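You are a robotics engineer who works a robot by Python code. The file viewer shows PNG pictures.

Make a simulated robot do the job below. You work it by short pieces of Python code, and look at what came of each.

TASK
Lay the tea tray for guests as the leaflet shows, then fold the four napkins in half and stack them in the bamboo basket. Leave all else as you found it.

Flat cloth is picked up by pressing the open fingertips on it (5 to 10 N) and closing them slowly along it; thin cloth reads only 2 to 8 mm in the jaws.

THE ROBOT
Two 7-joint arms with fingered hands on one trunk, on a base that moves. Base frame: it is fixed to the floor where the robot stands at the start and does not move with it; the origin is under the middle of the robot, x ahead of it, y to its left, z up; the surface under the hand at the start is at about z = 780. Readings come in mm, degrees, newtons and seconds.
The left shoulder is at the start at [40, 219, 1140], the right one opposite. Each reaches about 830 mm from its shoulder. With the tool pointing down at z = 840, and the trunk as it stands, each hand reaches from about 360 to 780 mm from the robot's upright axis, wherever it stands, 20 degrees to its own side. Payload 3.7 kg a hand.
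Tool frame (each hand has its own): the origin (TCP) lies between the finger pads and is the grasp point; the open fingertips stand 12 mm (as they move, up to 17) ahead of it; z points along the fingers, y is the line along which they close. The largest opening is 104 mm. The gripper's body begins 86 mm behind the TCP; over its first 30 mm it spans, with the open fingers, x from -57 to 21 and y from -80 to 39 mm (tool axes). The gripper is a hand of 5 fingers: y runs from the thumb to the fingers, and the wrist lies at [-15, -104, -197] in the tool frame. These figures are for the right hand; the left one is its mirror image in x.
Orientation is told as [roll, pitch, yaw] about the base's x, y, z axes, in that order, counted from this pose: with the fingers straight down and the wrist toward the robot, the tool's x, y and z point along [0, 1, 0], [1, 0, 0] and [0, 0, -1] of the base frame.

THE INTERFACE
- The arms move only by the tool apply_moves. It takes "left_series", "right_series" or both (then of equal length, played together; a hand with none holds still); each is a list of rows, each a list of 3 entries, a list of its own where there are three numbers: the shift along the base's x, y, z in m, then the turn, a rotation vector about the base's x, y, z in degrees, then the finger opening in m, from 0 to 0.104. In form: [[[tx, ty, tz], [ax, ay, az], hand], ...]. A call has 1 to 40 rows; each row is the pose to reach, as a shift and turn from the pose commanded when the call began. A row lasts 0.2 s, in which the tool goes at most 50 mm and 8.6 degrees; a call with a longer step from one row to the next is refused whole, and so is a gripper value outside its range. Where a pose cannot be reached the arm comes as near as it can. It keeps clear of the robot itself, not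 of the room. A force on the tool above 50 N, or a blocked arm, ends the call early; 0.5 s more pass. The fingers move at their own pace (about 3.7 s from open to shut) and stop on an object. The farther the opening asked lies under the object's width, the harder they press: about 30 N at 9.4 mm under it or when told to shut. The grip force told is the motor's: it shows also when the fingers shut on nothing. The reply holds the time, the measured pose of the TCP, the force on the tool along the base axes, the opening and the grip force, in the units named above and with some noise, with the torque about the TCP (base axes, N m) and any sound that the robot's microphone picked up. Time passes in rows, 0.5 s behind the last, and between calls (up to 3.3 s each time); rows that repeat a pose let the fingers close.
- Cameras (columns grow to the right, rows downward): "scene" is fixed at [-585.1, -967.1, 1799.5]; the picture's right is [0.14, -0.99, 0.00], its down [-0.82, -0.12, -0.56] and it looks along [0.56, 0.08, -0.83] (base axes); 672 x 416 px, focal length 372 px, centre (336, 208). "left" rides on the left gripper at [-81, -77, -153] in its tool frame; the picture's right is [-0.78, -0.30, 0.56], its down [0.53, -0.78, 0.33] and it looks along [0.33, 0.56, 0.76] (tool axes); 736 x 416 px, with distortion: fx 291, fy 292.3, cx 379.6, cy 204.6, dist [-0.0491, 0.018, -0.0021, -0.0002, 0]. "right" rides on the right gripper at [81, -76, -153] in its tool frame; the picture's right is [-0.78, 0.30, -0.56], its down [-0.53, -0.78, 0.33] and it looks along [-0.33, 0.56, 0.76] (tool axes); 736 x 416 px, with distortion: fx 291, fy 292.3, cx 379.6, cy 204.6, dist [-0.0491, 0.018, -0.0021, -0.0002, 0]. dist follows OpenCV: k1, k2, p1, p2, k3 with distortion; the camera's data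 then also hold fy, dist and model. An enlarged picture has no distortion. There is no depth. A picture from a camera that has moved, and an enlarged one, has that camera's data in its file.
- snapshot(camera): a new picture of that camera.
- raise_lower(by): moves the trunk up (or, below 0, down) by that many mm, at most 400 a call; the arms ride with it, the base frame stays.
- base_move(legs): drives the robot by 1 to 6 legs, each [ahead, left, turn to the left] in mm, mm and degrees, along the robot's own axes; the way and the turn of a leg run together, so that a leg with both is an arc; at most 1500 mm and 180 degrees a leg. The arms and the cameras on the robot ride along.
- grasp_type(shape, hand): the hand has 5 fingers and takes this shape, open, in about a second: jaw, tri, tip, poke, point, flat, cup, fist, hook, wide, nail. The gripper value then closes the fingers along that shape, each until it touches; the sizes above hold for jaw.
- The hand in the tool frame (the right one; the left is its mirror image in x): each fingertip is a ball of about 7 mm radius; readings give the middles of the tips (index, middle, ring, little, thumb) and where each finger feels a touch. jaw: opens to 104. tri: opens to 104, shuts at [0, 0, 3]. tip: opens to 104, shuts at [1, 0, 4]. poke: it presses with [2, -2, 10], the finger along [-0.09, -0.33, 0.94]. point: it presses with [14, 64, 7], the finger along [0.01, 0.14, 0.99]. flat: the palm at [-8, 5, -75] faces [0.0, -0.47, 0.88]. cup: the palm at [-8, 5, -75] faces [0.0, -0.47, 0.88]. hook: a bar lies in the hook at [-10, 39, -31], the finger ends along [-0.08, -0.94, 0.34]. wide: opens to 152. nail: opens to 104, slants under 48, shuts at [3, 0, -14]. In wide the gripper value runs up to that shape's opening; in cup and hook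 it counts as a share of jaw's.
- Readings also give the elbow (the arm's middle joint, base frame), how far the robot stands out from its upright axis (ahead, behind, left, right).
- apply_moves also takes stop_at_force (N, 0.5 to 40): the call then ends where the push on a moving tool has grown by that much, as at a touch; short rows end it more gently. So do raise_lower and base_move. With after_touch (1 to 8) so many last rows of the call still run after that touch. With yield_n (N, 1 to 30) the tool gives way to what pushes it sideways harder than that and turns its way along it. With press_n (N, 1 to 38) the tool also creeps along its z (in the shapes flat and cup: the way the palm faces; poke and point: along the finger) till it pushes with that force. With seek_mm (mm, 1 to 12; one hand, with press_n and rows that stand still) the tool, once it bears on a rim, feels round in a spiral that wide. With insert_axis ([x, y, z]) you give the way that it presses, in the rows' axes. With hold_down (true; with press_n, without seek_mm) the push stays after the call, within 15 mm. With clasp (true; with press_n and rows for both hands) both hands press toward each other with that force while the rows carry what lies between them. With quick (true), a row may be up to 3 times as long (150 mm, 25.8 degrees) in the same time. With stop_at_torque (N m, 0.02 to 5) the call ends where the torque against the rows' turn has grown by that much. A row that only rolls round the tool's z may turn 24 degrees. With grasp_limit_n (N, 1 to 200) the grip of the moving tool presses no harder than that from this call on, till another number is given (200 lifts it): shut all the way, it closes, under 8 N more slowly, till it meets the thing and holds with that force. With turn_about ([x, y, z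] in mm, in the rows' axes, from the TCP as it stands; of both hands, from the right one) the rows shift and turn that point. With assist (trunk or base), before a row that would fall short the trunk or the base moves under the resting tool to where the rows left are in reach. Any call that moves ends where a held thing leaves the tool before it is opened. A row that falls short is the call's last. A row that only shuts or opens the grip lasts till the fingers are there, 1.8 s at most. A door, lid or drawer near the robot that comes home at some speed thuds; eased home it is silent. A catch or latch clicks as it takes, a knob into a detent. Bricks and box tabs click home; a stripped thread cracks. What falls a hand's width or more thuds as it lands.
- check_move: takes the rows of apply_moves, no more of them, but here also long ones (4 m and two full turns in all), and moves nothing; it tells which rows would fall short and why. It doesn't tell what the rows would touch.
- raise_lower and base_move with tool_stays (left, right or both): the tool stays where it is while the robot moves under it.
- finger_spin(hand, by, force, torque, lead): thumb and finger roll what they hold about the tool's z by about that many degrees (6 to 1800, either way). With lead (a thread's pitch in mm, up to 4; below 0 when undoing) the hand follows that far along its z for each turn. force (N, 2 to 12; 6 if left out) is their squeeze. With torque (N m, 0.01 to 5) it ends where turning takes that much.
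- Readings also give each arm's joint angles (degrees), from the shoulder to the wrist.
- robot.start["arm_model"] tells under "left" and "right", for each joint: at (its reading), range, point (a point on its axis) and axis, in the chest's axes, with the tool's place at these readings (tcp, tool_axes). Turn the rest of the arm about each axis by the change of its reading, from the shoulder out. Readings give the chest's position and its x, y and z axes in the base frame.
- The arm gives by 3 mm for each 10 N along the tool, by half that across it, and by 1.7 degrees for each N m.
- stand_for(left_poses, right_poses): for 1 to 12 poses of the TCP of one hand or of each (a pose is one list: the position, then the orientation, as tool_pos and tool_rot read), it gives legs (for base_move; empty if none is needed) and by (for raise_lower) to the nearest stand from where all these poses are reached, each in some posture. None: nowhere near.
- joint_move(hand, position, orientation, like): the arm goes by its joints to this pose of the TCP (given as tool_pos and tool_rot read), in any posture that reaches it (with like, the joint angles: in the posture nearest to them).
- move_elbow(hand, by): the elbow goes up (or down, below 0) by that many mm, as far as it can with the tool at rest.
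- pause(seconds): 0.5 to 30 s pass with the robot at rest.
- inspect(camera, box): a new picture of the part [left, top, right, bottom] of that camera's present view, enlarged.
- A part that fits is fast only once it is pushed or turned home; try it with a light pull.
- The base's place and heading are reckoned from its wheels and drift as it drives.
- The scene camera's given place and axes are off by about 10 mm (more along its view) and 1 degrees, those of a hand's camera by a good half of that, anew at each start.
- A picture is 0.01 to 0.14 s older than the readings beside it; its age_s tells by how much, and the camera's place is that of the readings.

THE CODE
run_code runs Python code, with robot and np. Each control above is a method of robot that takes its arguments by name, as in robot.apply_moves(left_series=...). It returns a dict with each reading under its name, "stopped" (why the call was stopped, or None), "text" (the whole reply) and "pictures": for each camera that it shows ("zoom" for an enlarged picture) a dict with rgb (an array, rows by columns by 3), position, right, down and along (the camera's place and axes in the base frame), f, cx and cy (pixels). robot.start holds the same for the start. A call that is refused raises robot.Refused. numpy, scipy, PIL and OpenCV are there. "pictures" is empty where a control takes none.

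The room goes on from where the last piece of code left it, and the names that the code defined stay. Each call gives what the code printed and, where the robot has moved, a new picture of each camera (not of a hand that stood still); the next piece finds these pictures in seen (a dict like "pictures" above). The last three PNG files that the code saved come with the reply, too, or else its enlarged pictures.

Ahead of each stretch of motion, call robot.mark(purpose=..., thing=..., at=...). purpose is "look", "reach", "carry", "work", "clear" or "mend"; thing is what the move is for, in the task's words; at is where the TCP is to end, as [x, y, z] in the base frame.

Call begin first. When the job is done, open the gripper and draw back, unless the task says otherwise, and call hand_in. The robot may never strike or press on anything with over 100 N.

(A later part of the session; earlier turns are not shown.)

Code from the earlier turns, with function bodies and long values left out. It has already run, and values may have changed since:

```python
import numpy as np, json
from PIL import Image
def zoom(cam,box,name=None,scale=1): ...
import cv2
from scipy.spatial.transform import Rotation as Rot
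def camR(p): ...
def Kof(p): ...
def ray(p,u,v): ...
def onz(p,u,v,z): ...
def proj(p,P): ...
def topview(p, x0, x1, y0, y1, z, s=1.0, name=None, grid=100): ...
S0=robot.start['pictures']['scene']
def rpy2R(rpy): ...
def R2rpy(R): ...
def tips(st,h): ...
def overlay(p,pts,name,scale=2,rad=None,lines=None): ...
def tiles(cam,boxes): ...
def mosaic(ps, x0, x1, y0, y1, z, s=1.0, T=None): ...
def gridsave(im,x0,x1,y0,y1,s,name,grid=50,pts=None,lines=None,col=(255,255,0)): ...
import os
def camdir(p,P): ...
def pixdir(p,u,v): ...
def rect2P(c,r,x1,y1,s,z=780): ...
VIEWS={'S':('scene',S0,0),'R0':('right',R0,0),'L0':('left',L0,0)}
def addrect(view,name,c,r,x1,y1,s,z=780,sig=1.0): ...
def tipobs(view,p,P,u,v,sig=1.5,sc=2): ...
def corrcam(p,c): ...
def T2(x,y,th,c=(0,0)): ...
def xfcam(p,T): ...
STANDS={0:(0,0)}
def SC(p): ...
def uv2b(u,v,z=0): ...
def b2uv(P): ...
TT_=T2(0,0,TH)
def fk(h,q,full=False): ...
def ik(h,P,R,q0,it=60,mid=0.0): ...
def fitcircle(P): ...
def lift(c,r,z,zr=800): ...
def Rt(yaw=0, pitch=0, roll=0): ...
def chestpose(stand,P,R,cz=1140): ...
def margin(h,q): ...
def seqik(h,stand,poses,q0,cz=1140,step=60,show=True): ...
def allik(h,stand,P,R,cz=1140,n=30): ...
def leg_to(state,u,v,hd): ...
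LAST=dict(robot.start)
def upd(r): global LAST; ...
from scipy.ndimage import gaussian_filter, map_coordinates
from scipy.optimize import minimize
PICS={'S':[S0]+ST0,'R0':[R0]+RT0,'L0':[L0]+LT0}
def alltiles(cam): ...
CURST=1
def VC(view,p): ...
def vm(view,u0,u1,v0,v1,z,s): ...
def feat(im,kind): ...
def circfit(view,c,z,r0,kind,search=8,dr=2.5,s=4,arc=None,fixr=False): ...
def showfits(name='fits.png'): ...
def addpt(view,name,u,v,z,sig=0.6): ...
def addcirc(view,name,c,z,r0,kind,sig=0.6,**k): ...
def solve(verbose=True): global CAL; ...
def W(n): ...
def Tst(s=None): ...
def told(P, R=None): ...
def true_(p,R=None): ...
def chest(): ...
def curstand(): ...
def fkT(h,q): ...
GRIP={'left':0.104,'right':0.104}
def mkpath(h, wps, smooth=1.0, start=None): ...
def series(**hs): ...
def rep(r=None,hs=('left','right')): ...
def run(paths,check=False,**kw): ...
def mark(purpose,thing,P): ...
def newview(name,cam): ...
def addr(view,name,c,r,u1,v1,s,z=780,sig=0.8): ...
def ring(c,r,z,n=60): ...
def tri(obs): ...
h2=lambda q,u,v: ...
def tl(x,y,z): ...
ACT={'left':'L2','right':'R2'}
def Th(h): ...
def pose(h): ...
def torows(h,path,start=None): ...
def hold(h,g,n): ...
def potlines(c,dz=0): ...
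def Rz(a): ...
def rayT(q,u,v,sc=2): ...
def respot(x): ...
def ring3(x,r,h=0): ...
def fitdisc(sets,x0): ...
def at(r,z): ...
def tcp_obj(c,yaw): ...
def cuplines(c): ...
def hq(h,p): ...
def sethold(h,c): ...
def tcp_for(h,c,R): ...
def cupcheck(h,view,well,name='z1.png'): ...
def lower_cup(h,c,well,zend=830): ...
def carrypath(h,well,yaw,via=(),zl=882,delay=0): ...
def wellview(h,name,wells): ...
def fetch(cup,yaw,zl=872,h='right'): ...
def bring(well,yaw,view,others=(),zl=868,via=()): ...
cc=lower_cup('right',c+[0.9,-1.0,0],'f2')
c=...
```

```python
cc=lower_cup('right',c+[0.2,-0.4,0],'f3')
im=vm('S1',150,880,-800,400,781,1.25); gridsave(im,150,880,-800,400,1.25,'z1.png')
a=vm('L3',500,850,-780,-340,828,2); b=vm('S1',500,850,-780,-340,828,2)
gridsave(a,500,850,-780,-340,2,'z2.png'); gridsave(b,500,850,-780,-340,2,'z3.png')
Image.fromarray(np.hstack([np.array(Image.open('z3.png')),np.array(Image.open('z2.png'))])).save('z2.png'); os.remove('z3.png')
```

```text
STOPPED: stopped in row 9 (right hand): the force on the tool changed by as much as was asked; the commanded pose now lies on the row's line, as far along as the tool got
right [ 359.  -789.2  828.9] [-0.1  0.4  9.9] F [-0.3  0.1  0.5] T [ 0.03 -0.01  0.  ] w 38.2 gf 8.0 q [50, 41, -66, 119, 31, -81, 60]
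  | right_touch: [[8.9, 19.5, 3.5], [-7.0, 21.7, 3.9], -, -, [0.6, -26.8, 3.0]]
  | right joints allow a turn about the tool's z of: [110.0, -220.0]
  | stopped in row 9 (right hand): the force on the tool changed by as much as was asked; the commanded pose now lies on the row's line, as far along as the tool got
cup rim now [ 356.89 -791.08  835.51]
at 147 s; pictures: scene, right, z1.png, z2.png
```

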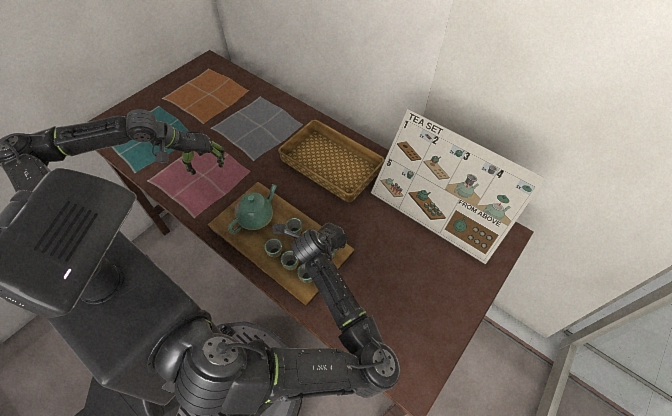

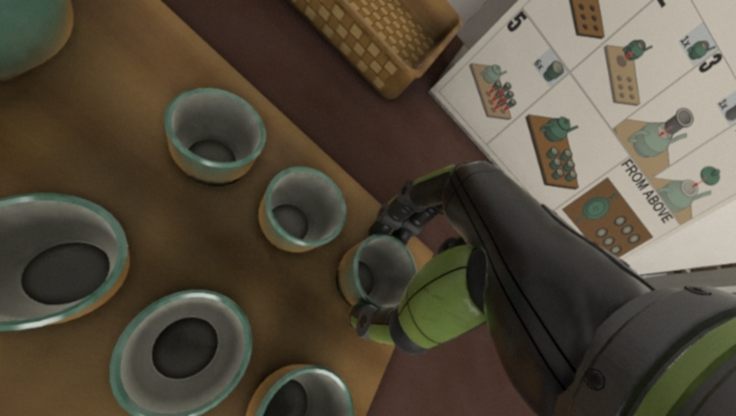

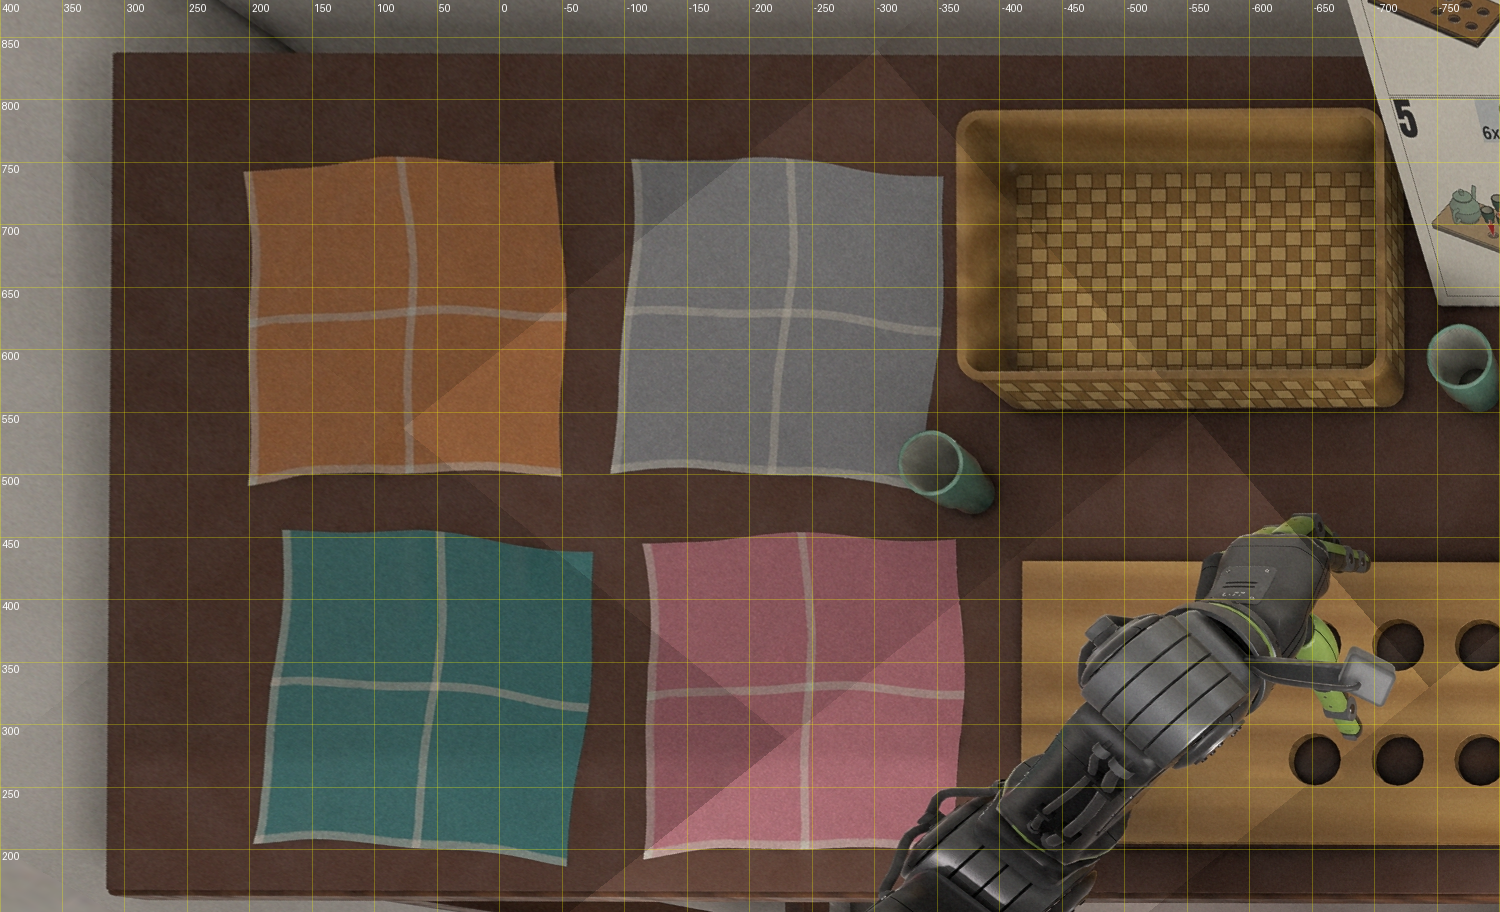

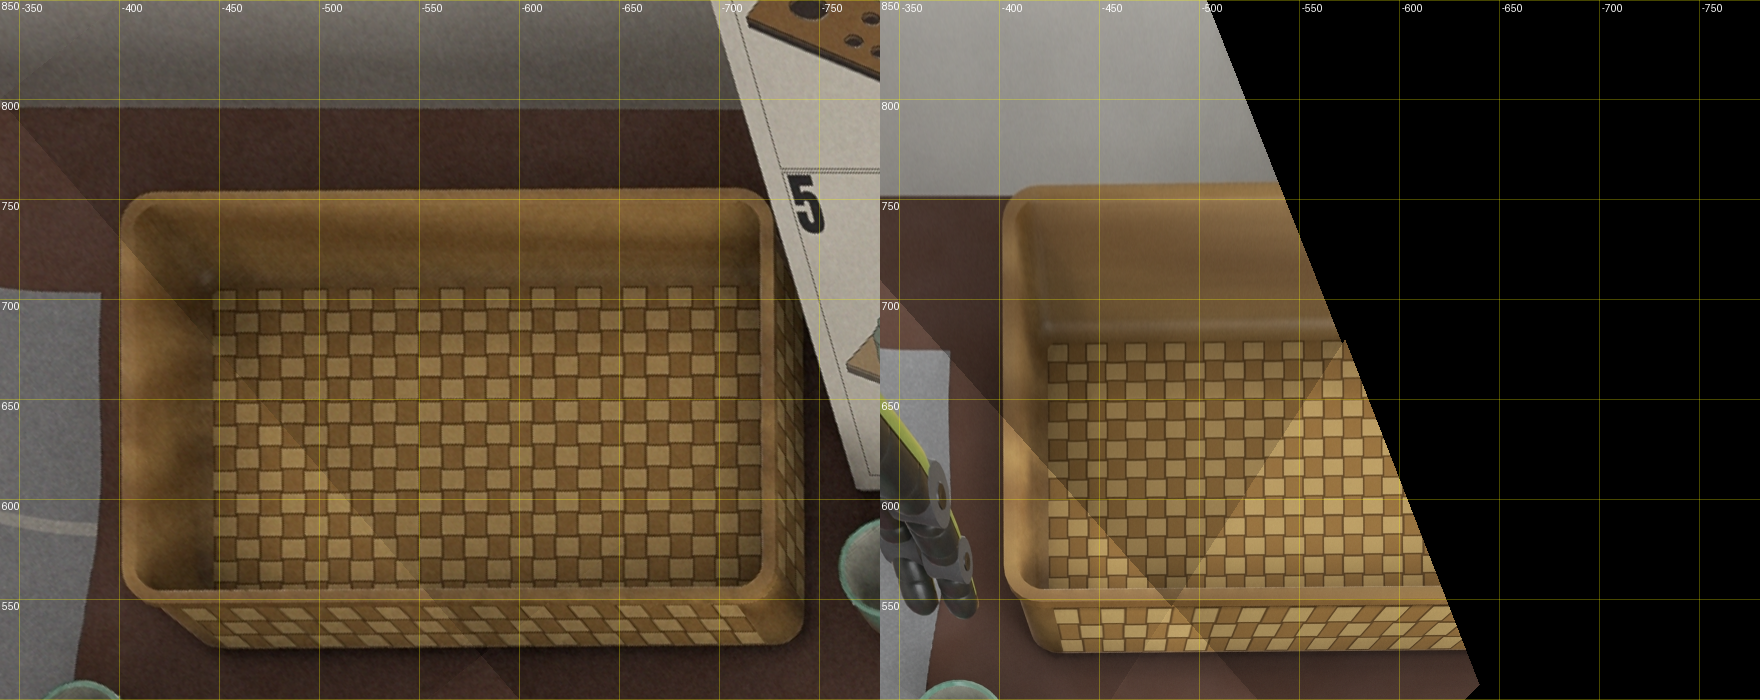

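```python
NAP={'pink':((321,-145),(322,-345)),'gray':((627,-126),(615,-326)),'teal':((330,155),(314,-45)),'orange':((621,173),(624,-27))}
def Rh(h,pitch=0,yaw=0):  # pitch about the table's v axis, hands toed in by 10 degrees
    return Rot.from_euler('y',pitch,degrees=True).as_matrix()@Rt(yaw+(10 if h=='right' else -10))
def evalstand(stand,poses,show=True):
    out=[]
    for h,k in (('left',0),('right',1)):
        q=np.array([55,40,-60,105,40,-75,45.]); o=[]
        for P,pit in poses[k]:
            Pc,Rc=chestpose(stand,P,Rh(h,pit)); q,e,a=ik(h,Pc,Rc,q,it=80,mid=.1)
            el=fk(h,q,True)[2][3]; ev=stand[1]+(Rz(stand[2])@el)[1]
            o.append('e%.0f m%.0f j2 %.0f j4 %.0f j6 %.0f elv %.0f'%(e+a,margin(h,q),q[1],q[3],q[5],ev))
        if show: print(stand,h,' | '.join(o))
def napposes(n): return [[((*NAP[n][k],790),0),((*NAP[n][k],960),-10)] for k in (0,1)]
for n,ss in (('pink',[(-70,-300,0),(-70,-350,0),(-70,-400,15)]),('gray',[(-40,-300,0),(-40,-350,10)]),('teal',[(-60,-230,30),(-60,-200,20),(-40,-300,35)]),('orange',[(-10,-120,15),(-10,-170,20),(-10,-60,5)])):
    print(n)
    for s in ss: evalstand(s,napposes(n))
print('basket')
bp=[[((732,v,960),-20),((732,v,900),-20),((605,v,800),-8)] for v in (-464,-664)]
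for s in [(-30,-560,0),(-30,-500,0),(-30,-450,-10),(-10,-400,-15)]: evalstand(s,bp)
print('leaflet corner',tri([(SC(S0),372,193),(VC('R17',PICS['R17'][0]),420,99)]))
```

```text
pink
(-70, -300, 0) left e0 m14 j2 51 j4 130 j6 -77 elv 158 | e16 m4 j2 55 j4 140 j6 -87 elv 171
(-70, -300, 0) right e0 m21 j2 31 j4 123 j6 -89 elv -661 | e0 m3 j2 25 j4 138 j6 -112 elv -635
(-70, -350, 0) left e0 m14 j2 61 j4 130 j6 -68 elv 141 | e16 m3 j2 69 j4 141 j6 -76 elv 161
(-70, -350, 0) right e0 m22 j2 21 j4 118 j6 -93 elv -663 | e0 m13 j2 21 j4 131 j6 -99 elv -659
(-70, -400, 15) left e0 m26 j2 49 j4 118 j6 -63 elv 86 | e0 m12 j2 54 j4 132 j6 -76 elv 108
(-70, -400, 15) right e0 m14 j2 26 j4 122 j6 -101 elv -664 | e0 m10 j2 24 j4 134 j6 -105 elv -628
gray
(-40, -300, 0) left e0 m47 j2 24 j4 60 j6 -55 elv 35 | e0 m48 j2 32 j4 80 j6 -67 elv 74
(-40, -300, 0) right e0 m31 j2 8 j4 55 j6 -59 elv -540 | e0 m37 j2 14 j4 76 j6 -74 elv -575
(-40, -350, 10) left e0 m33 j2 10 j4 40 j6 -49 elv -34 | e0 m44 j2 21 j4 66 j6 -61 elv 23
(-40, -350, 10) right e0 m39 j2 16 j4 64 j6 -64 elv -575 | e0 m35 j2 21 j4 82 j6 -80 elv -599
teal
(-60, -230, 30) left e0 m50 j2 41 j4 94 j6 -53 elv 254 | e0 m36 j2 48 j4 108 j6 -62 elv 280
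(-60, -230, 30) right e0 m5 j2 16 j4 111 j6 -110 elv -348 | e0 m11 j2 12 j4 121 j6 -104 elv -287
(-60, -200, 20) left e0 m38 j2 54 j4 106 j6 -53 elv 304 | e0 m24 j2 61 j4 120 j6 -63 elv 327
(-60, -200, 20) right e0 m9 j2 12 j4 110 j6 -106 elv -356 | e0 m15 j2 8 j4 121 j6 -100 elv -305
(-40, -300, 35) left e0 m62 j2 40 j4 82 j6 -51 elv 184 | e0 m47 j2 47 j4 97 j6 -59 elv 209
(-40, -300, 35) right e0 m4 j2 8 j4 101 j6 -111 elv -344 | e0 m13 j2 5 j4 110 j6 -102 elv -283
orange
(-10, -120, 15) left e0 m38 j2 15 j4 45 j6 -49 elv 240 | e0 m48 j2 25 j4 69 j6 -60 elv 293
(-10, -120, 15) right e0 m37 j2 14 j4 67 j6 -69 elv -305 | e0 m29 j2 18 j4 84 j6 -86 elv -320
(-10, -170, 20) left e0 m15 j2 2 j4 17 j6 -46 elv 153 | e0 m43 j2 20 j4 56 j6 -55 elv 241
(-10, -170, 20) right e0 m36 j2 13 j4 63 j6 -70 elv -314 | e0 m28 j2 16 j4 81 j6 -87 elv -326
(-10, -60, 5) left e0 m51 j2 28 j4 66 j6 -54 elv 319 | e0 m49 j2 35 j4 84 j6 -66 elv 356
(-10, -60, 5) right e0 m32 j2 9 j4 63 j6 -65 elv -279 | e0 m35 j2 14 j4 81 j6 -80 elv -303
basket
(-30, -560, 0) left e0 m34 j2 11 j4 50 j6 -50 elv -292 | e0 m33 j2 10 j4 47 j6 -43 elv -297 | e0 m45 j2 22 j4 77 j6 -59 elv -234
(-30, -560, 0) right e0 m36 j2 13 j4 52 j6 -49 elv -832 | e0 m35 j2 12 j4 48 j6 -43 elv -827 | e0 m47 j2 24 j4 78 j6 -58 elv -890
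(-30, -500, 0) left e0 m26 j2 3 j4 43 j6 -49 elv -280 | e0 m25 j2 2 j4 39 j6 -43 elv -287 | e0 m37 j2 14 j4 72 j6 -61 elv -218
(-30, -500, 0) right e0 m43 j2 20 j4 54 j6 -48 elv -810 | e0 m42 j2 19 j4 51 j6 -41 elv -804 | e0 m55 j2 32 j4 79 j6 -54 elv -867
(-30, -450, -10) left e0 m36 j2 13 j4 56 j6 -58 elv -237 | e0 m35 j2 12 j4 53 j6 -52 elv -240 | e0 m44 j2 21 j4 79 j6 -67 elv -189
(-30, -450, -10) right e0 m28 j2 5 j4 30 j6 -39 elv -733 | e0 m21 j2 2 j4 23 j6 -32 elv -717 | e0 m46 j2 23 j4 67 j6 -46 elv -823
(-10, -400, -15) left e0 m39 j2 16 j4 64 j6 -65 elv -205 | e0 m38 j2 15 j4 61 j6 -59 elv -206 | e0 m42 j2 21 j4 83 j6 -73 elv -167
(-10, -400, -15) right e0 m24 j2 3 j4 26 j6 -38 elv -699 | e0 m15 j2 -1 j4 17 j6 -31 elv -678 | e0 m47 j2 24 j4 65 j6 -42 elv -796
leaflet corner [ 639.65 -752.98  777.76]
at 147 s; pictures: none, as the robot has not moved
```

```python
P,R=pose('right'); upR=np.array([335,-760,942.])
mark('clear','cup',upR)
r=upd(robot.apply_moves(right_series=hold('right',66,1)))
r=run({'right':mkpath('right',[(P+[0,0,40],None,66,18),(upR,Rt(10),56,28)],smooth=1.3)})
print('left elbow',true_(LAST['left_elbow']),LAST['stands out'])
def drive(u,v,hd,purpose,thing,h='right'):
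    global CURST
    x,y,hh=LAST['robot x, y, heading']; p,Rr=told((u,v,0),Rz(hd)); ht=np.degrees(np.arctan2(Rr[1,0],Rr[0,0])); dth=ht-hh
    d=Rz(-(hh+dth/2))[:2,:2]@(p[:2]-[x,y])/np.sinc(np.radians(dth/2)/np.pi)
    e=p+Rz(dth)@(np.array(LAST[h+'_tool_pos'])-[x,y,0]); robot.mark(purpose=purpose,thing=thing,at=[round(float(a),1) for a in e])
    T=Tst(); r=upd(robot.base_move(legs=[[float(d[0]),float(d[1]),float(dth)]]))
    s=max(STANDS)+1; c=np.array(LAST['robot x, y, heading'][:2]); STANDS[s]=tuple(c)
    CAL['st'][s]=np.r_[(T@np.r_[c,0,1])[:2]-c,np.degrees(np.arctan2(T[1,0],T[0,0]))]; CURST=s; ACT.clear()
    print('stand',s,np.round(curstand(),1),'elbows',true_(LAST['left_elbow']).round(0),true_(LAST['right_elbow']).round(0)); rep(r); return r
r=drive(-110,-330,0,'reach','napkin')
```

```text
right [ 335.6 -759.6  942.3] [ 0.2 -0.2  9.9] F [ 0.2 -0.1  0. ] T [0.03 0.05 0.01] w 55.2 gf 0.0 q [62, 34, -59, 127, 43, -100, 63]
  | right joints allow a turn about the tool's z of: [100.0, -230.0]
left elbow [ -26.85 -141.62 1112.9 ] [500.0, 360.0, 600.0, 460.0]
stand 2 [-108.  -318.1    0.3] elbows [ -39.  215. 1113.] [ 177. -705. 1026.]
left [288.6 -10.8 939.7] [  0.    0.  -25.3] F [ 0.2 -0.2  0. ] T [ 0.02  0.02 -0.01] w 66.5 gf 0.1 q [24, 84, -22, 127, 78, -59, 16]
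right [ 324.1 -403.2  941.6] [-0.  -0.1 10.1] F [-0.2  0.1  0.1] T [-0.01  0.01 -0.02] w 55.2 gf 0.1 q [63, 35, -60, 127, 43, -100, 64]
at 153 s; pictures: scene, right, left
```

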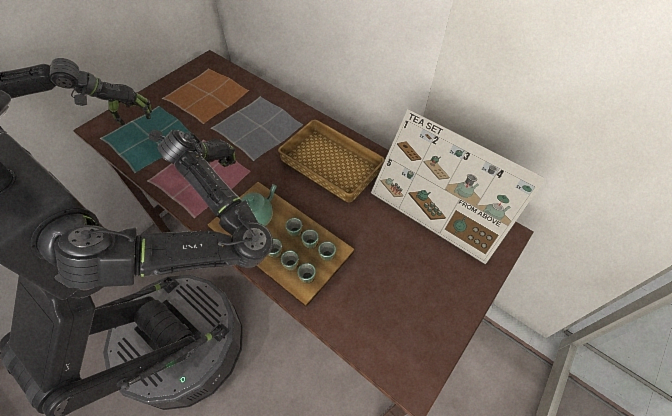

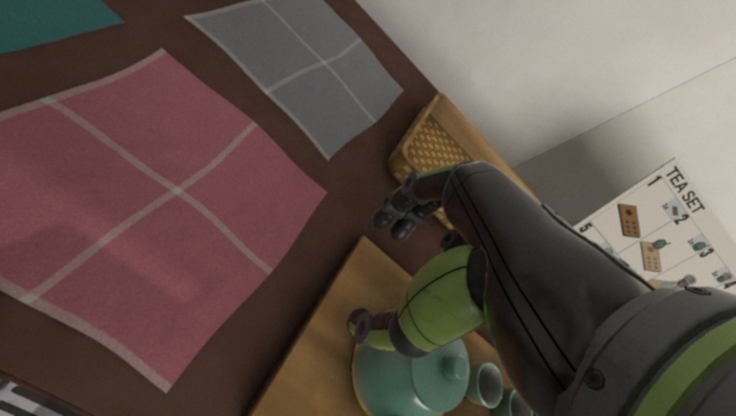

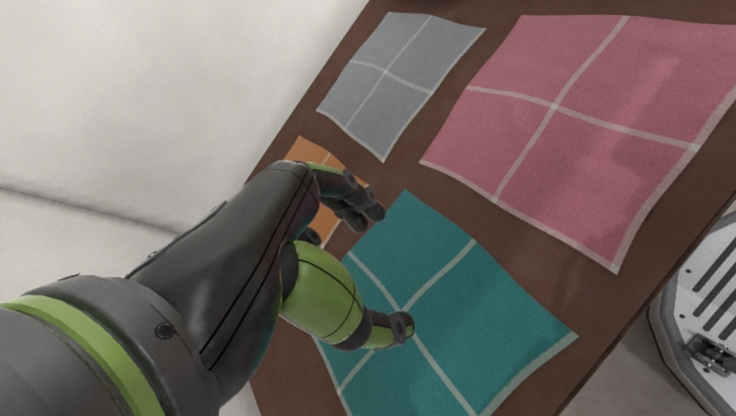

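```python
HANDPOLY={'right':np.array([(366,226),(398,168),(470,152),(505,162),(640,270),(736,270),(736,416),(500,416),(470,345),(400,365),(335,385),(328,345),(345,300),(385,295),(405,255)])}
HANDPOLY['left']=np.array([(393,215),(355,165),(290,152),(255,162),(120,265),(0,285),(0,416),(240,416),(285,335),(350,360),(425,375),(428,345),(418,305),(375,300),(345,245)])
def handmask(view,u0,u1,v0,v1,z,s):
    cam=VIEWS[view][0]; m=np.full((416,736,3),255,np.uint8); cv2.fillPoly(m,[HANDPOLY[cam].astype(np.int32)],(0,0,0))
    p=dict(PICS[view][0]); p['rgb']=m; return mosaic([VC(view,p)],u0,u1,v0,v1,z,s,TT_)[...,0]>250
def edgefeat(im):
    f=np.log(im.astype(np.float32)+12); g=np.zeros(f.shape[:2],np.float32)
    for k in range(3):
        a=gaussian_filter(f[...,k],1.0); gy,gx=np.gradient(a); g+=gx*gx+gy*gy
    return np.tanh(np.sqrt(g)/0.08)
def register(view,box,z=781,ref='S1',apply=True,name=None,search=24):
    u0,u1,v0,v1=box; s=1.0; m=search+6
    A=mosaic([VC(view,PICS[view][0])],u0,u1,v0,v1,z,s,TT_); M=cv2.erode(handmask(view,u0,u1,v0,v1,z,s).astype(np.uint8),np.ones((7,7)))>0
    B=vm(ref,u0-m,u1+m,v0-m,v1+m,z,s); FA=edgefeat(A); FB=gaussian_filter(edgefeat(B),1.0)
    rr,cc=np.nonzero(M&(FA>0.45)); w=FA[rr,cc]; U=u1-(rr+.5);V=v1-(cc+.5); c=np.array([U.mean(),V.mean()])
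    def sc(p):
        t=np.radians(p[2]); u=c[0]+np.cos(t)*(U-c[0])-np.sin(t)*(V-c[1])+p[0]; v=c[1]+np.sin(t)*(U-c[0])+np.cos(t)*(V-c[1])+p[1]
        return np.mean(w*map_coordinates(FB,[u1+m-u-.5,v1+m-v-.5],order=1))
    best=max((sc((a,b,t)),(a,b,t)) for a in range(-search,search+1,2) for b in range(-search,search+1,2) for t in(-1.5,0,1.5))
    o=minimize(lambda p:-sc(p),best[1],method='Nelder-Mead',options={'initial_simplex':np.array(best[1])+np.r_[np.zeros((1,3)),np.diag([1,1,.4])]}); p=o.x
    print(view,'shift',p.round(2),'score %.2f'%-o.fun,'n',len(U),'at',c.round(0))
    if apply:
        h,_,s_=VIEWS[view]; T0=CAL['TT'].get(view); T0=T2(*CAL['st'][s_],STANDS[s_]) if T0 is None else T0
        CAL['TT'][view]=TT_@T2(p[0],p[1],p[2],c)@np.linalg.inv(TT_)@T0; ACT[h]=view
    if name:
        A=vm(view,u0,u1,v0,v1,z,1.5);B=vm(ref,u0,u1,v0,v1,z,1.5); gridsave((A*.5+B*.5).astype(np.uint8),u0,u1,v0,v1,1.5,name)
    return p
def setstand(views):
    c=np.array(STANDS[CURST]); ps=[]
    for v in views:
        T=CAL['TT'][v]; h=VIEWS[v][0]; t=np.r_[LAST[h+'_tool_pos'],1]; ps.append((t,T@t,np.degrees(np.arctan2(T[1,0],T[0,0]))))
    th=np.mean([p[2] for p in ps]); d=np.mean([(p[1]-T2(0,0,th,c)@p[0])[:2] for p in ps],0); CAL['st'][CURST]=np.r_[d,th]; print('stand',CAL['st'][CURST],np.round(curstand(),1))
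newview('R20','right'); newview('L20','left')
register('R20',(180,770,-385,-60),name='z1.png'); register('L20',(180,770,-385,120),name='z2.png'); setstand(['R20','L20']); rep(None)
newview('S20','scene')
```

```text
R20 shift [ 1.21 -7.81 -0.35] score 0.52 n 21078 at [ 476. -234.]
L20 shift [ 6. -6.  0.] score 0.54 n 30112 at [ 446. -166.]
stand [0.74 6.57 0.69] [-105.2 -323.3    0.1]
left [294.6 -16.8 939.7] [  0.    0.  -25.3] F [ 0.2 -0.2  0. ] T [ 0.02  0.02 -0.01] w 66.5 gf 0.1 q [24, 84, -22, 127, 78, -59, 16]
right [ 324.2 -410.1  941.6] [ 0.  -0.1  9.7] F [-0.2  0.1  0.1] T [-0.01  0.01 -0.02] w 55.2 gf 0.1 q [63, 35, -60, 127, 43, -100, 64]
at 153 s; pictures: z1.png, z2.png
```

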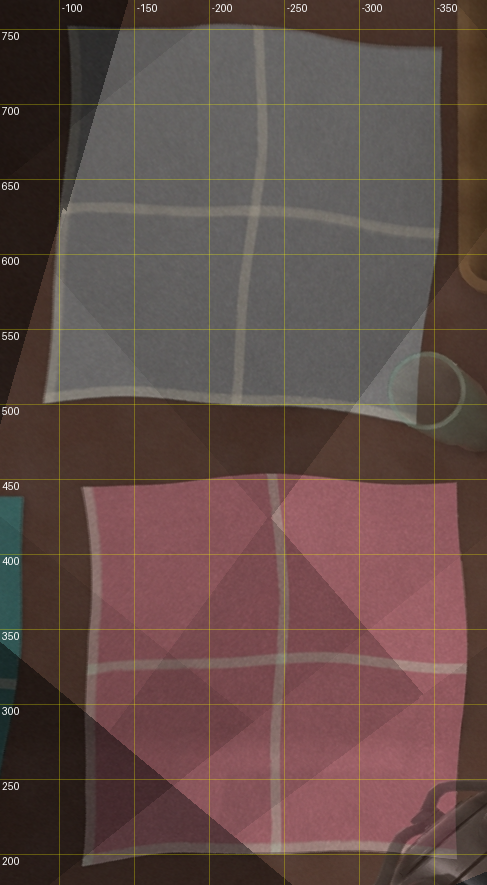

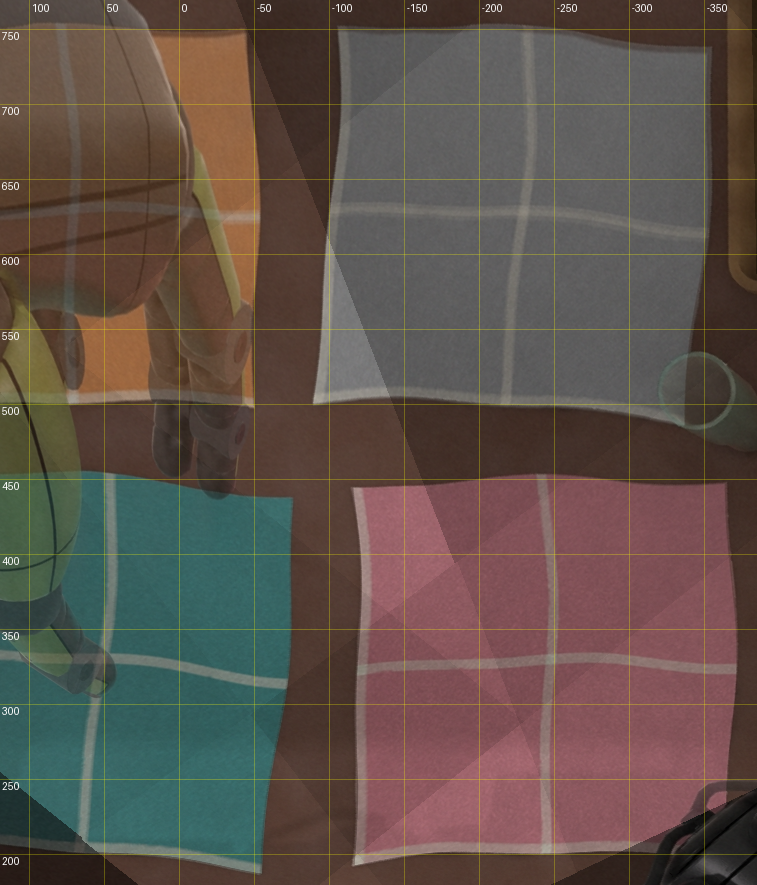

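```python
def sync(wl,wr,smooth=1.3):
    # same timing for both hands: each segment lasts as long as the slower hand needs
    out={}; st={h:pose(h) for h in('left','right')}; Ts=[]
    for a,b in zip(wl,wr):
        T=0.05
        for h,w in(('left',a),('right',b)):
            P0,R0=st[h]; P=P0 if w[0] is None else np.array(w[0],float); R=R0 if w[1] is None else w[1]
            T=max(T,np.linalg.norm(P-P0)/w[3],np.degrees(Rot.from_matrix(R@R0.T).magnitude())/7.7,w[4] if len(w)>4 else 0); st[h]=(P,R)
        Ts.append(T+1e-3)
    for h,ws in(('left',wl),('right',wr)): out[h]=mkpath(h,[(w[0],w[1],w[2],1000,T) for w,T in zip(ws,Ts)],smooth=smooth)
    return out
def both(paths,purpose,thing='napkin',**kw):
    c=robot.check_move(**series(**paths))
    if 'every row is in reach' not in c['text']: print(c['text']); return None
    mark(purpose,thing,paths['right'][-1][0]); r=run(paths,**kw); print('elbows',true_(LAST['left_elbow']).round(0),true_(LAST['right_elbow']).round(0)); return r
GL=np.array([322.5,-146.5,797.]); GR=np.array([323.5,-342.5,797.])
p=sync([(GL+[0,0,50],Rh('left'),56,36),(GL,Rh('left'),56,16)],[(GR+[0,0,50],Rh('right'),56,36),(GR,Rh('right'),56,16)],1.5)
r=both(p,'reach')
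```

```text
left [ 322.1 -147.4  797.3] [-0.1  0.  -9.7] F [ 0.1 -0.5  0.2] T [0.07 0.   0.02] w 56.2 gf 0.1 q [25, 46, -44, 125, 26, -77, 46]
right [ 323.2 -343.3  796.6] [-0.1 -0.   9.7] F [-0.  -0.1  0. ] T [0.03 0.02 0.01] w 55.2 gf 0.0 q [50, 25, -76, 114, 20, -87, 69]
  | left joints allow a turn about the tool's z of: [220.0, -50.0]
  | right joints allow a turn about the tool's z of: [40.0, -230.0]
elbows [ 43. 114. 939.] [ 164. -661.  956.]
at 156 s; pictures: scene, right, left
```

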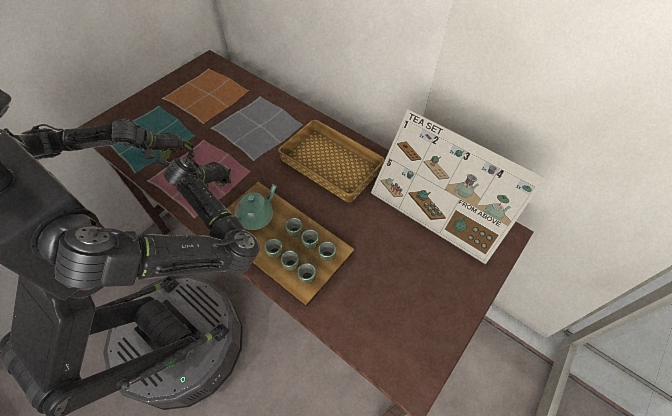

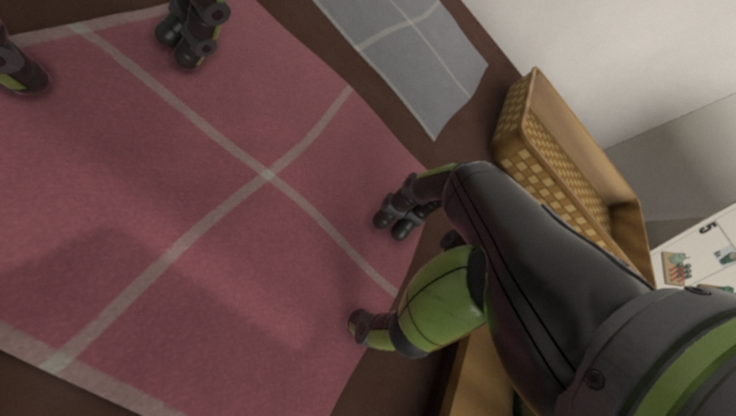

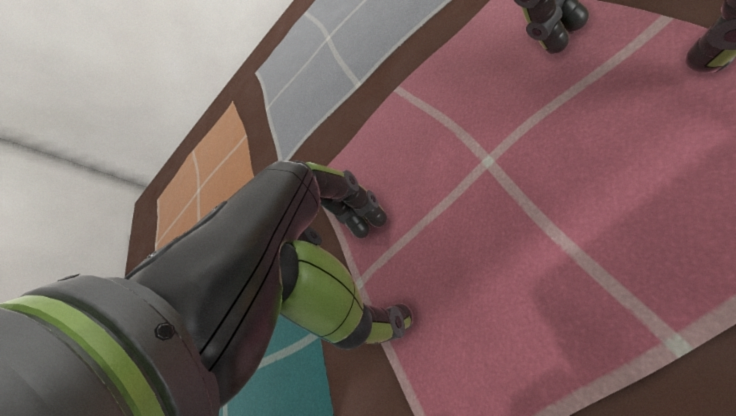

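```python
newview('R21','right'); newview('L21','left')
register('R21',(180,465,-385,-100)); register('L21',(180,465,-385,-100)); rep(None)
mark('work','napkin',GR-[0,0,6])
r=upd(robot.apply_moves(left_series=hold('left',56,7),right_series=hold('right',56,7),press_n=7,grasp_limit_n=30)); rep(r)
print(LAST['left_fingertips'],LAST['right_fingertips'])
```

```text
R21 shift [-1.28  0.42 -0.28] score 0.41 n 8957 at [ 346. -209.]
L21 shift [-4. -1.  0.] score 0.42 n 8953 at [ 339. -267.]
left [ 315.4 -148.9  797.3] [-0.1 -0.  -9.9] F [ 0.1 -0.5  0.2] T [0.07 0.   0.02] w 56.2 gf 0.1 q [25, 46, -44, 125, 26, -77, 46]
right [ 323.3 -342.4  796.6] [-0.1  0.   9.6] F [-0.  -0.1  0. ] T [0.03 0.02 0.01] w 55.2 gf 0.0 q [50, 25, -76, 114, 20, -87, 69]
left [ 316.  -149.1  796.8] [-0.  -0.3 -9.9] F [-1.2  0.9  7.6] T [ 0.13 -0.03  0.06] w 55.9 gf 0.1 q [25, 46, -44, 124, 25, -77, 46]
right [ 323.4 -342.4  790. ] [ 0.  -0.1  9.6] F [-0.5 -0.9  7. ] T [-0.08  0.16 -0.03] w 55.8 gf 0.1 q [50, 25, -76, 113, 20, -86, 69]
  | left_mean force: [-0.26, 0.32, 6.57]
  | right_mean force: [-0.28, -0.06, 4.66]
  | left joints allow a turn about the tool's z of: [220.0, -50.0]
  | right joints allow a turn about the tool's z of: [40.0, -230.0]
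[[-9.4, 34.9, 4.0], [9.1, 35.4, 4.2], [24.9, -7.0, -54.8], [35.8, -8.1, -61.6], [-0.3, -37.1, 3.3]] [[8.6, 34.7, 4.6], [-9.4, 34.9, 3.8], [-24.7, -6.8, -54.4], [-36.5, -7.5, -62.6], [0.5, -35.5, 3.1]]
at 158 s; pictures: scene, right, 547_zoom.png, 548_zoom.png, 549_zoom.png
```

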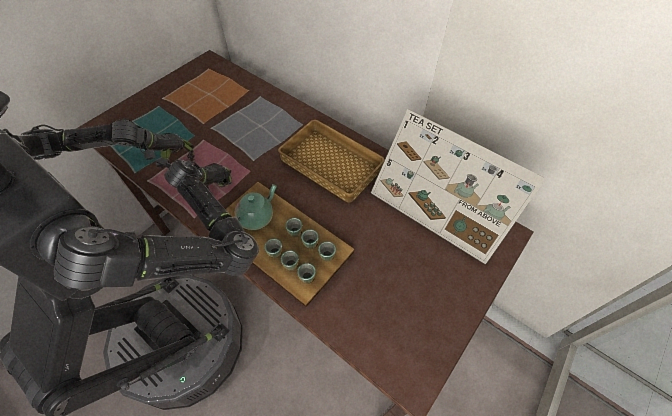

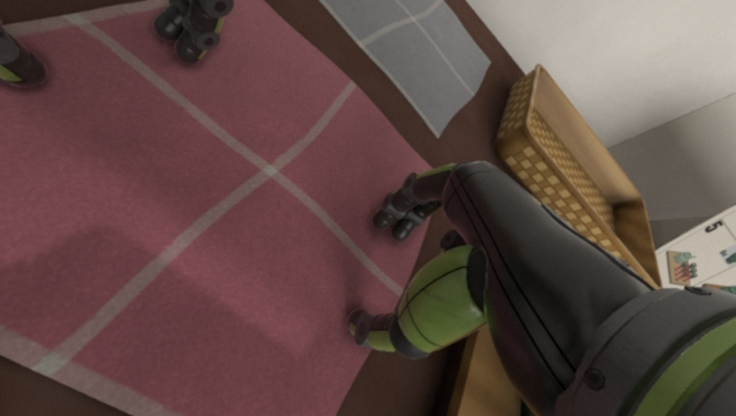

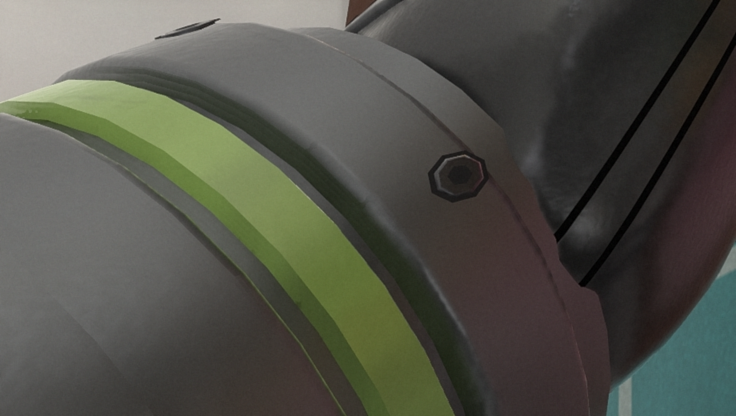

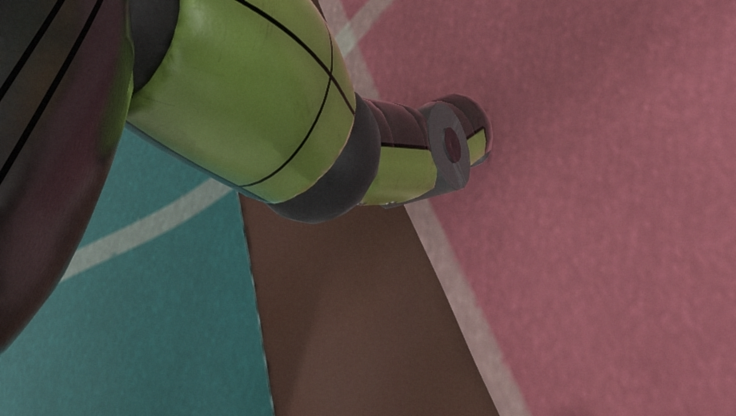

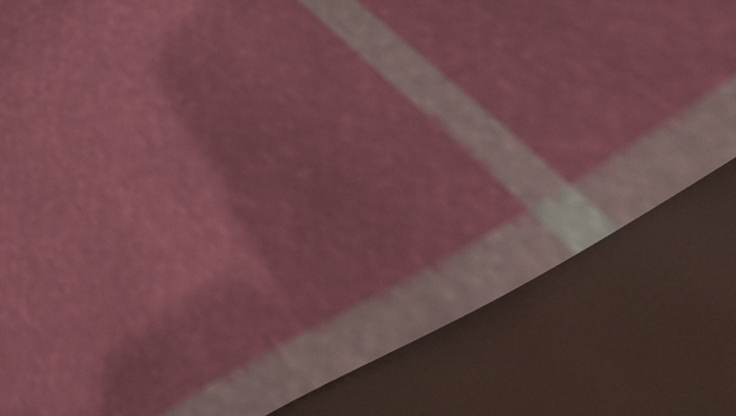

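```python
newview('R22','right'); newview('L22','left')
for v,w in(('R22','R21'),('L22','L21')): CAL['TT'][v]=CAL['TT'][w]
a=vm('R22',230,420,-260,-80,787,4); b=vm('L22',230,420,-420,-240,787,4)
gridsave(a,230,420,-260,-80,4,'z1.png',20); gridsave(b,230,420,-420,-240,4,'z2.png',20)
Image.fromarray(np.hstack([np.array(Image.open('z1.png')),np.array(Image.open('z2.png'))])).save('z1.png'); os.remove('z2.png')
for h in('left','right'):
    P,R=pose(h); print(h,(P+np.array(LAST[h+'_fingertips'])@R.T)[[0,1,4]])
```

```text
left [[ 348.8  -164.39  792.98]
 [ 352.47 -146.26  792.79]
 [ 279.43 -143.04  793.31]]
right [[ 356.22 -328.08  785.46]
 [ 359.42 -345.79  786.26]
 [ 288.35 -347.78  786.84]]
at 158 s; pictures: z1.png
```

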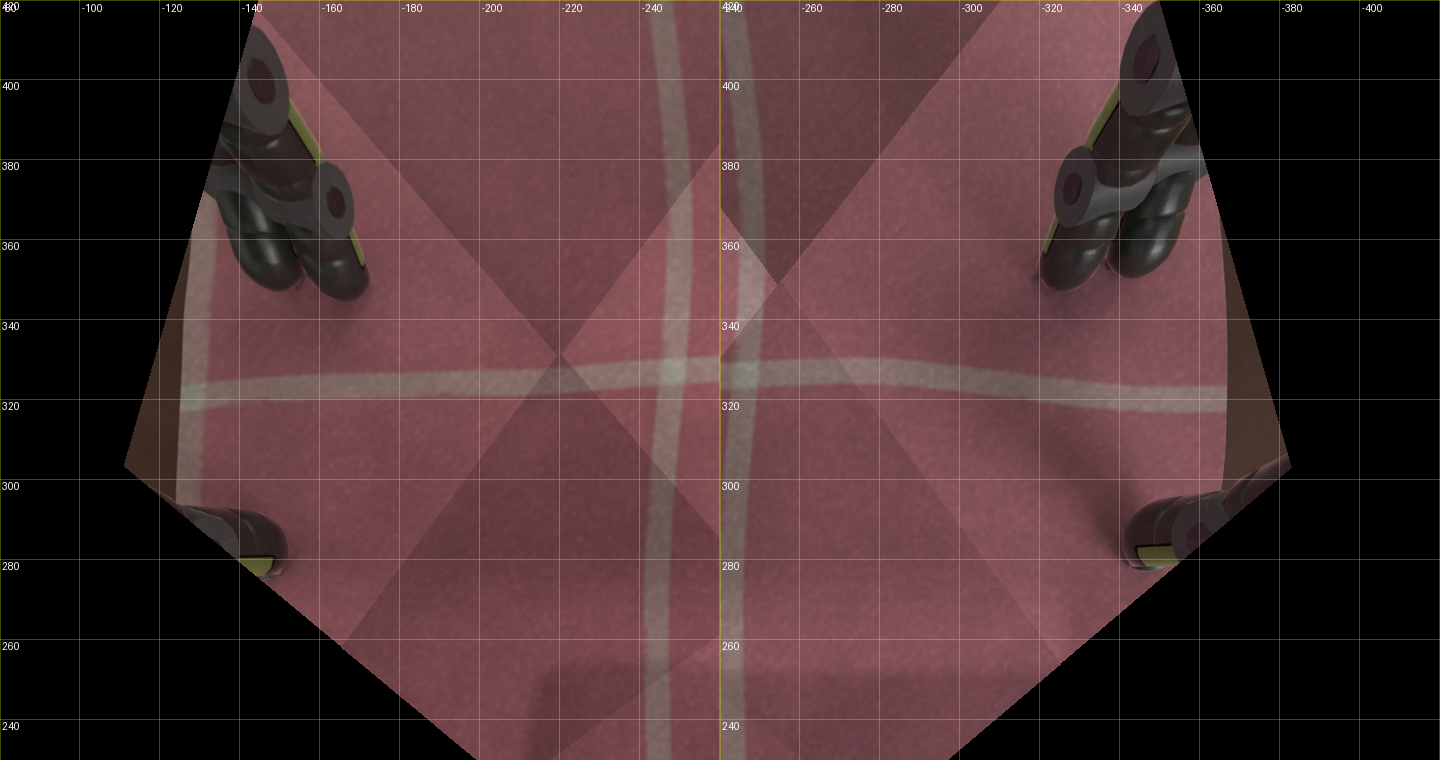

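```python
def closerows(g0):
    return [[[0,0,0],[0,0,0],g/1000] for g in list(np.arange(g0-7,13,-7.))+[0,0,0]]
mark('work','napkin',pose('right')[0])
r=upd(robot.apply_moves(left_series=closerows(56),right_series=closerows(56),press_n=7,grasp_limit_n=30)); GRIP.update(left=0.,right=0.); rep(r)
print(LAST['left_fingertips'],LAST['right_fingertips'])
```

```text
STOPPED: stopped in row 2 (left hand): the held thing left the tool; the commanded pose is now the measured one
left [ 318.2 -149.8  796.8] [-0.3 -0.4 -9.9] F [-0.1 -0.3  1. ] T [ 0.04 -0.06  0.03] w 40.6 gf 0.0 q [25, 46, -44, 124, 25, -77, 46]
right [ 325.6 -342.1  788.7] [ 0.1 -0.2  9.6] F [0.1 0.3 0.3] T [-0.05  0.06 -0.02] w 19.1 gf 11.5 q [49, 25, -76, 113, 20, -86, 69]
  | left_mean force: [1.4, -2.13, 4.68]
  | right_mean force: [0.96, 0.41, 4.36]
  | left joints allow a turn about the tool's z of: [220.0, -50.0]
  | right joints allow a turn about the tool's z of: [40.0, -230.0]
  | stopped in row 2 (left hand): the held thing left the tool; the commanded pose is now the measured one
[[-9.1, 30.6, 3.7], [8.2, 26.1, 3.3], [24.9, -7.0, -54.8], [37.1, -8.2, -62.0], [-0.2, -27.6, 2.9]] [[8.1, 12.0, 1.4], [-8.9, 13.6, 2.0], [-25.4, -7.1, -63.0], [-35.7, -6.9, -68.6], [1.8, -4.9, -0.6]]
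at 159 s; pictures: scene, right, left
```

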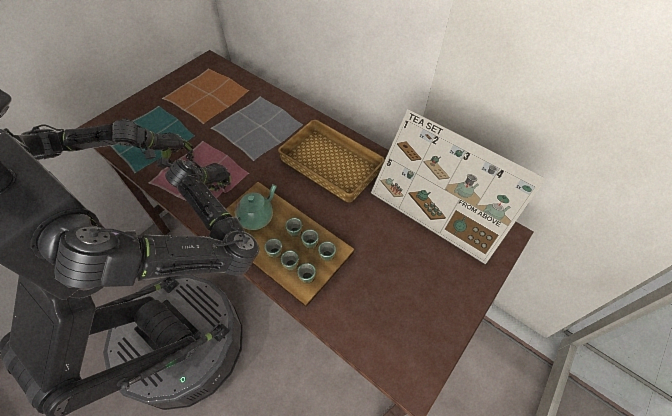

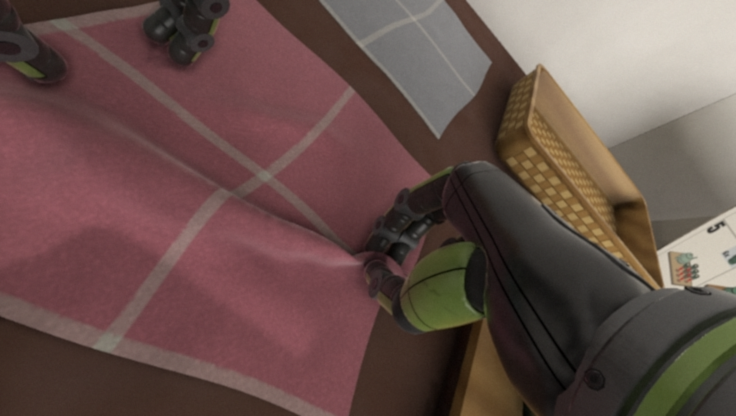

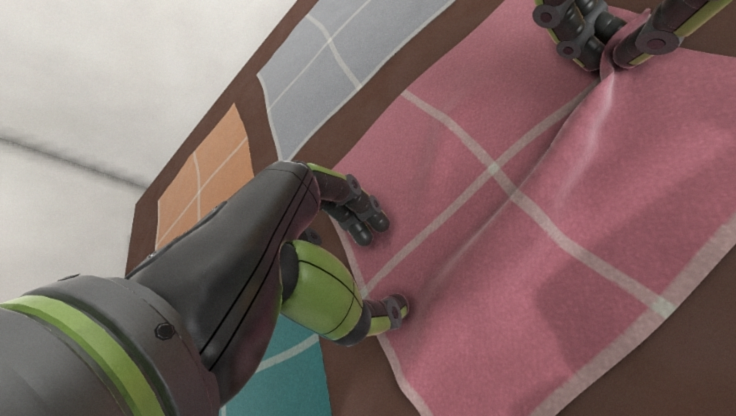

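```python
def look2(n,box,z=781,s=2.2,ref=None,name='z1.png'):
    global NV
    for h,k in(('right','R'),('left','L')):
        prev=ACT.get(h); newview(k+n,h)
        if prev in CAL['TT']: CAL['TT'][k+n]=CAL['TT'][prev]
    a=vm('R'+n,*box,z,s); b=vm('L'+n,*box,z,s)
    gridsave(a,*box,s,'a.png',50,lines=ref); gridsave(b,*box,s,'b.png',50,lines=ref)
    I=np.hstack([np.array(Image.open('a.png')),np.array(Image.open('b.png'))]); os.remove('a.png'); os.remove('b.png'); Image.fromarray(I).save(name)
pinkref=[[(193,-114),(200,-245),(197,-366),(323,-371),(447,-365),(453,-240),(445,-114),(323,-118),(193,-114)]]
look2('23',(170,480,-410,-80),ref=pinkref)
a=zoom('left',[520,0,700,110],'z2.png',1.5); a=zoom('right',[320,200,460,320],'z3.png',1.5)
```

```text
at 159 s; pictures: z1.png, z2.png, z3.png
```

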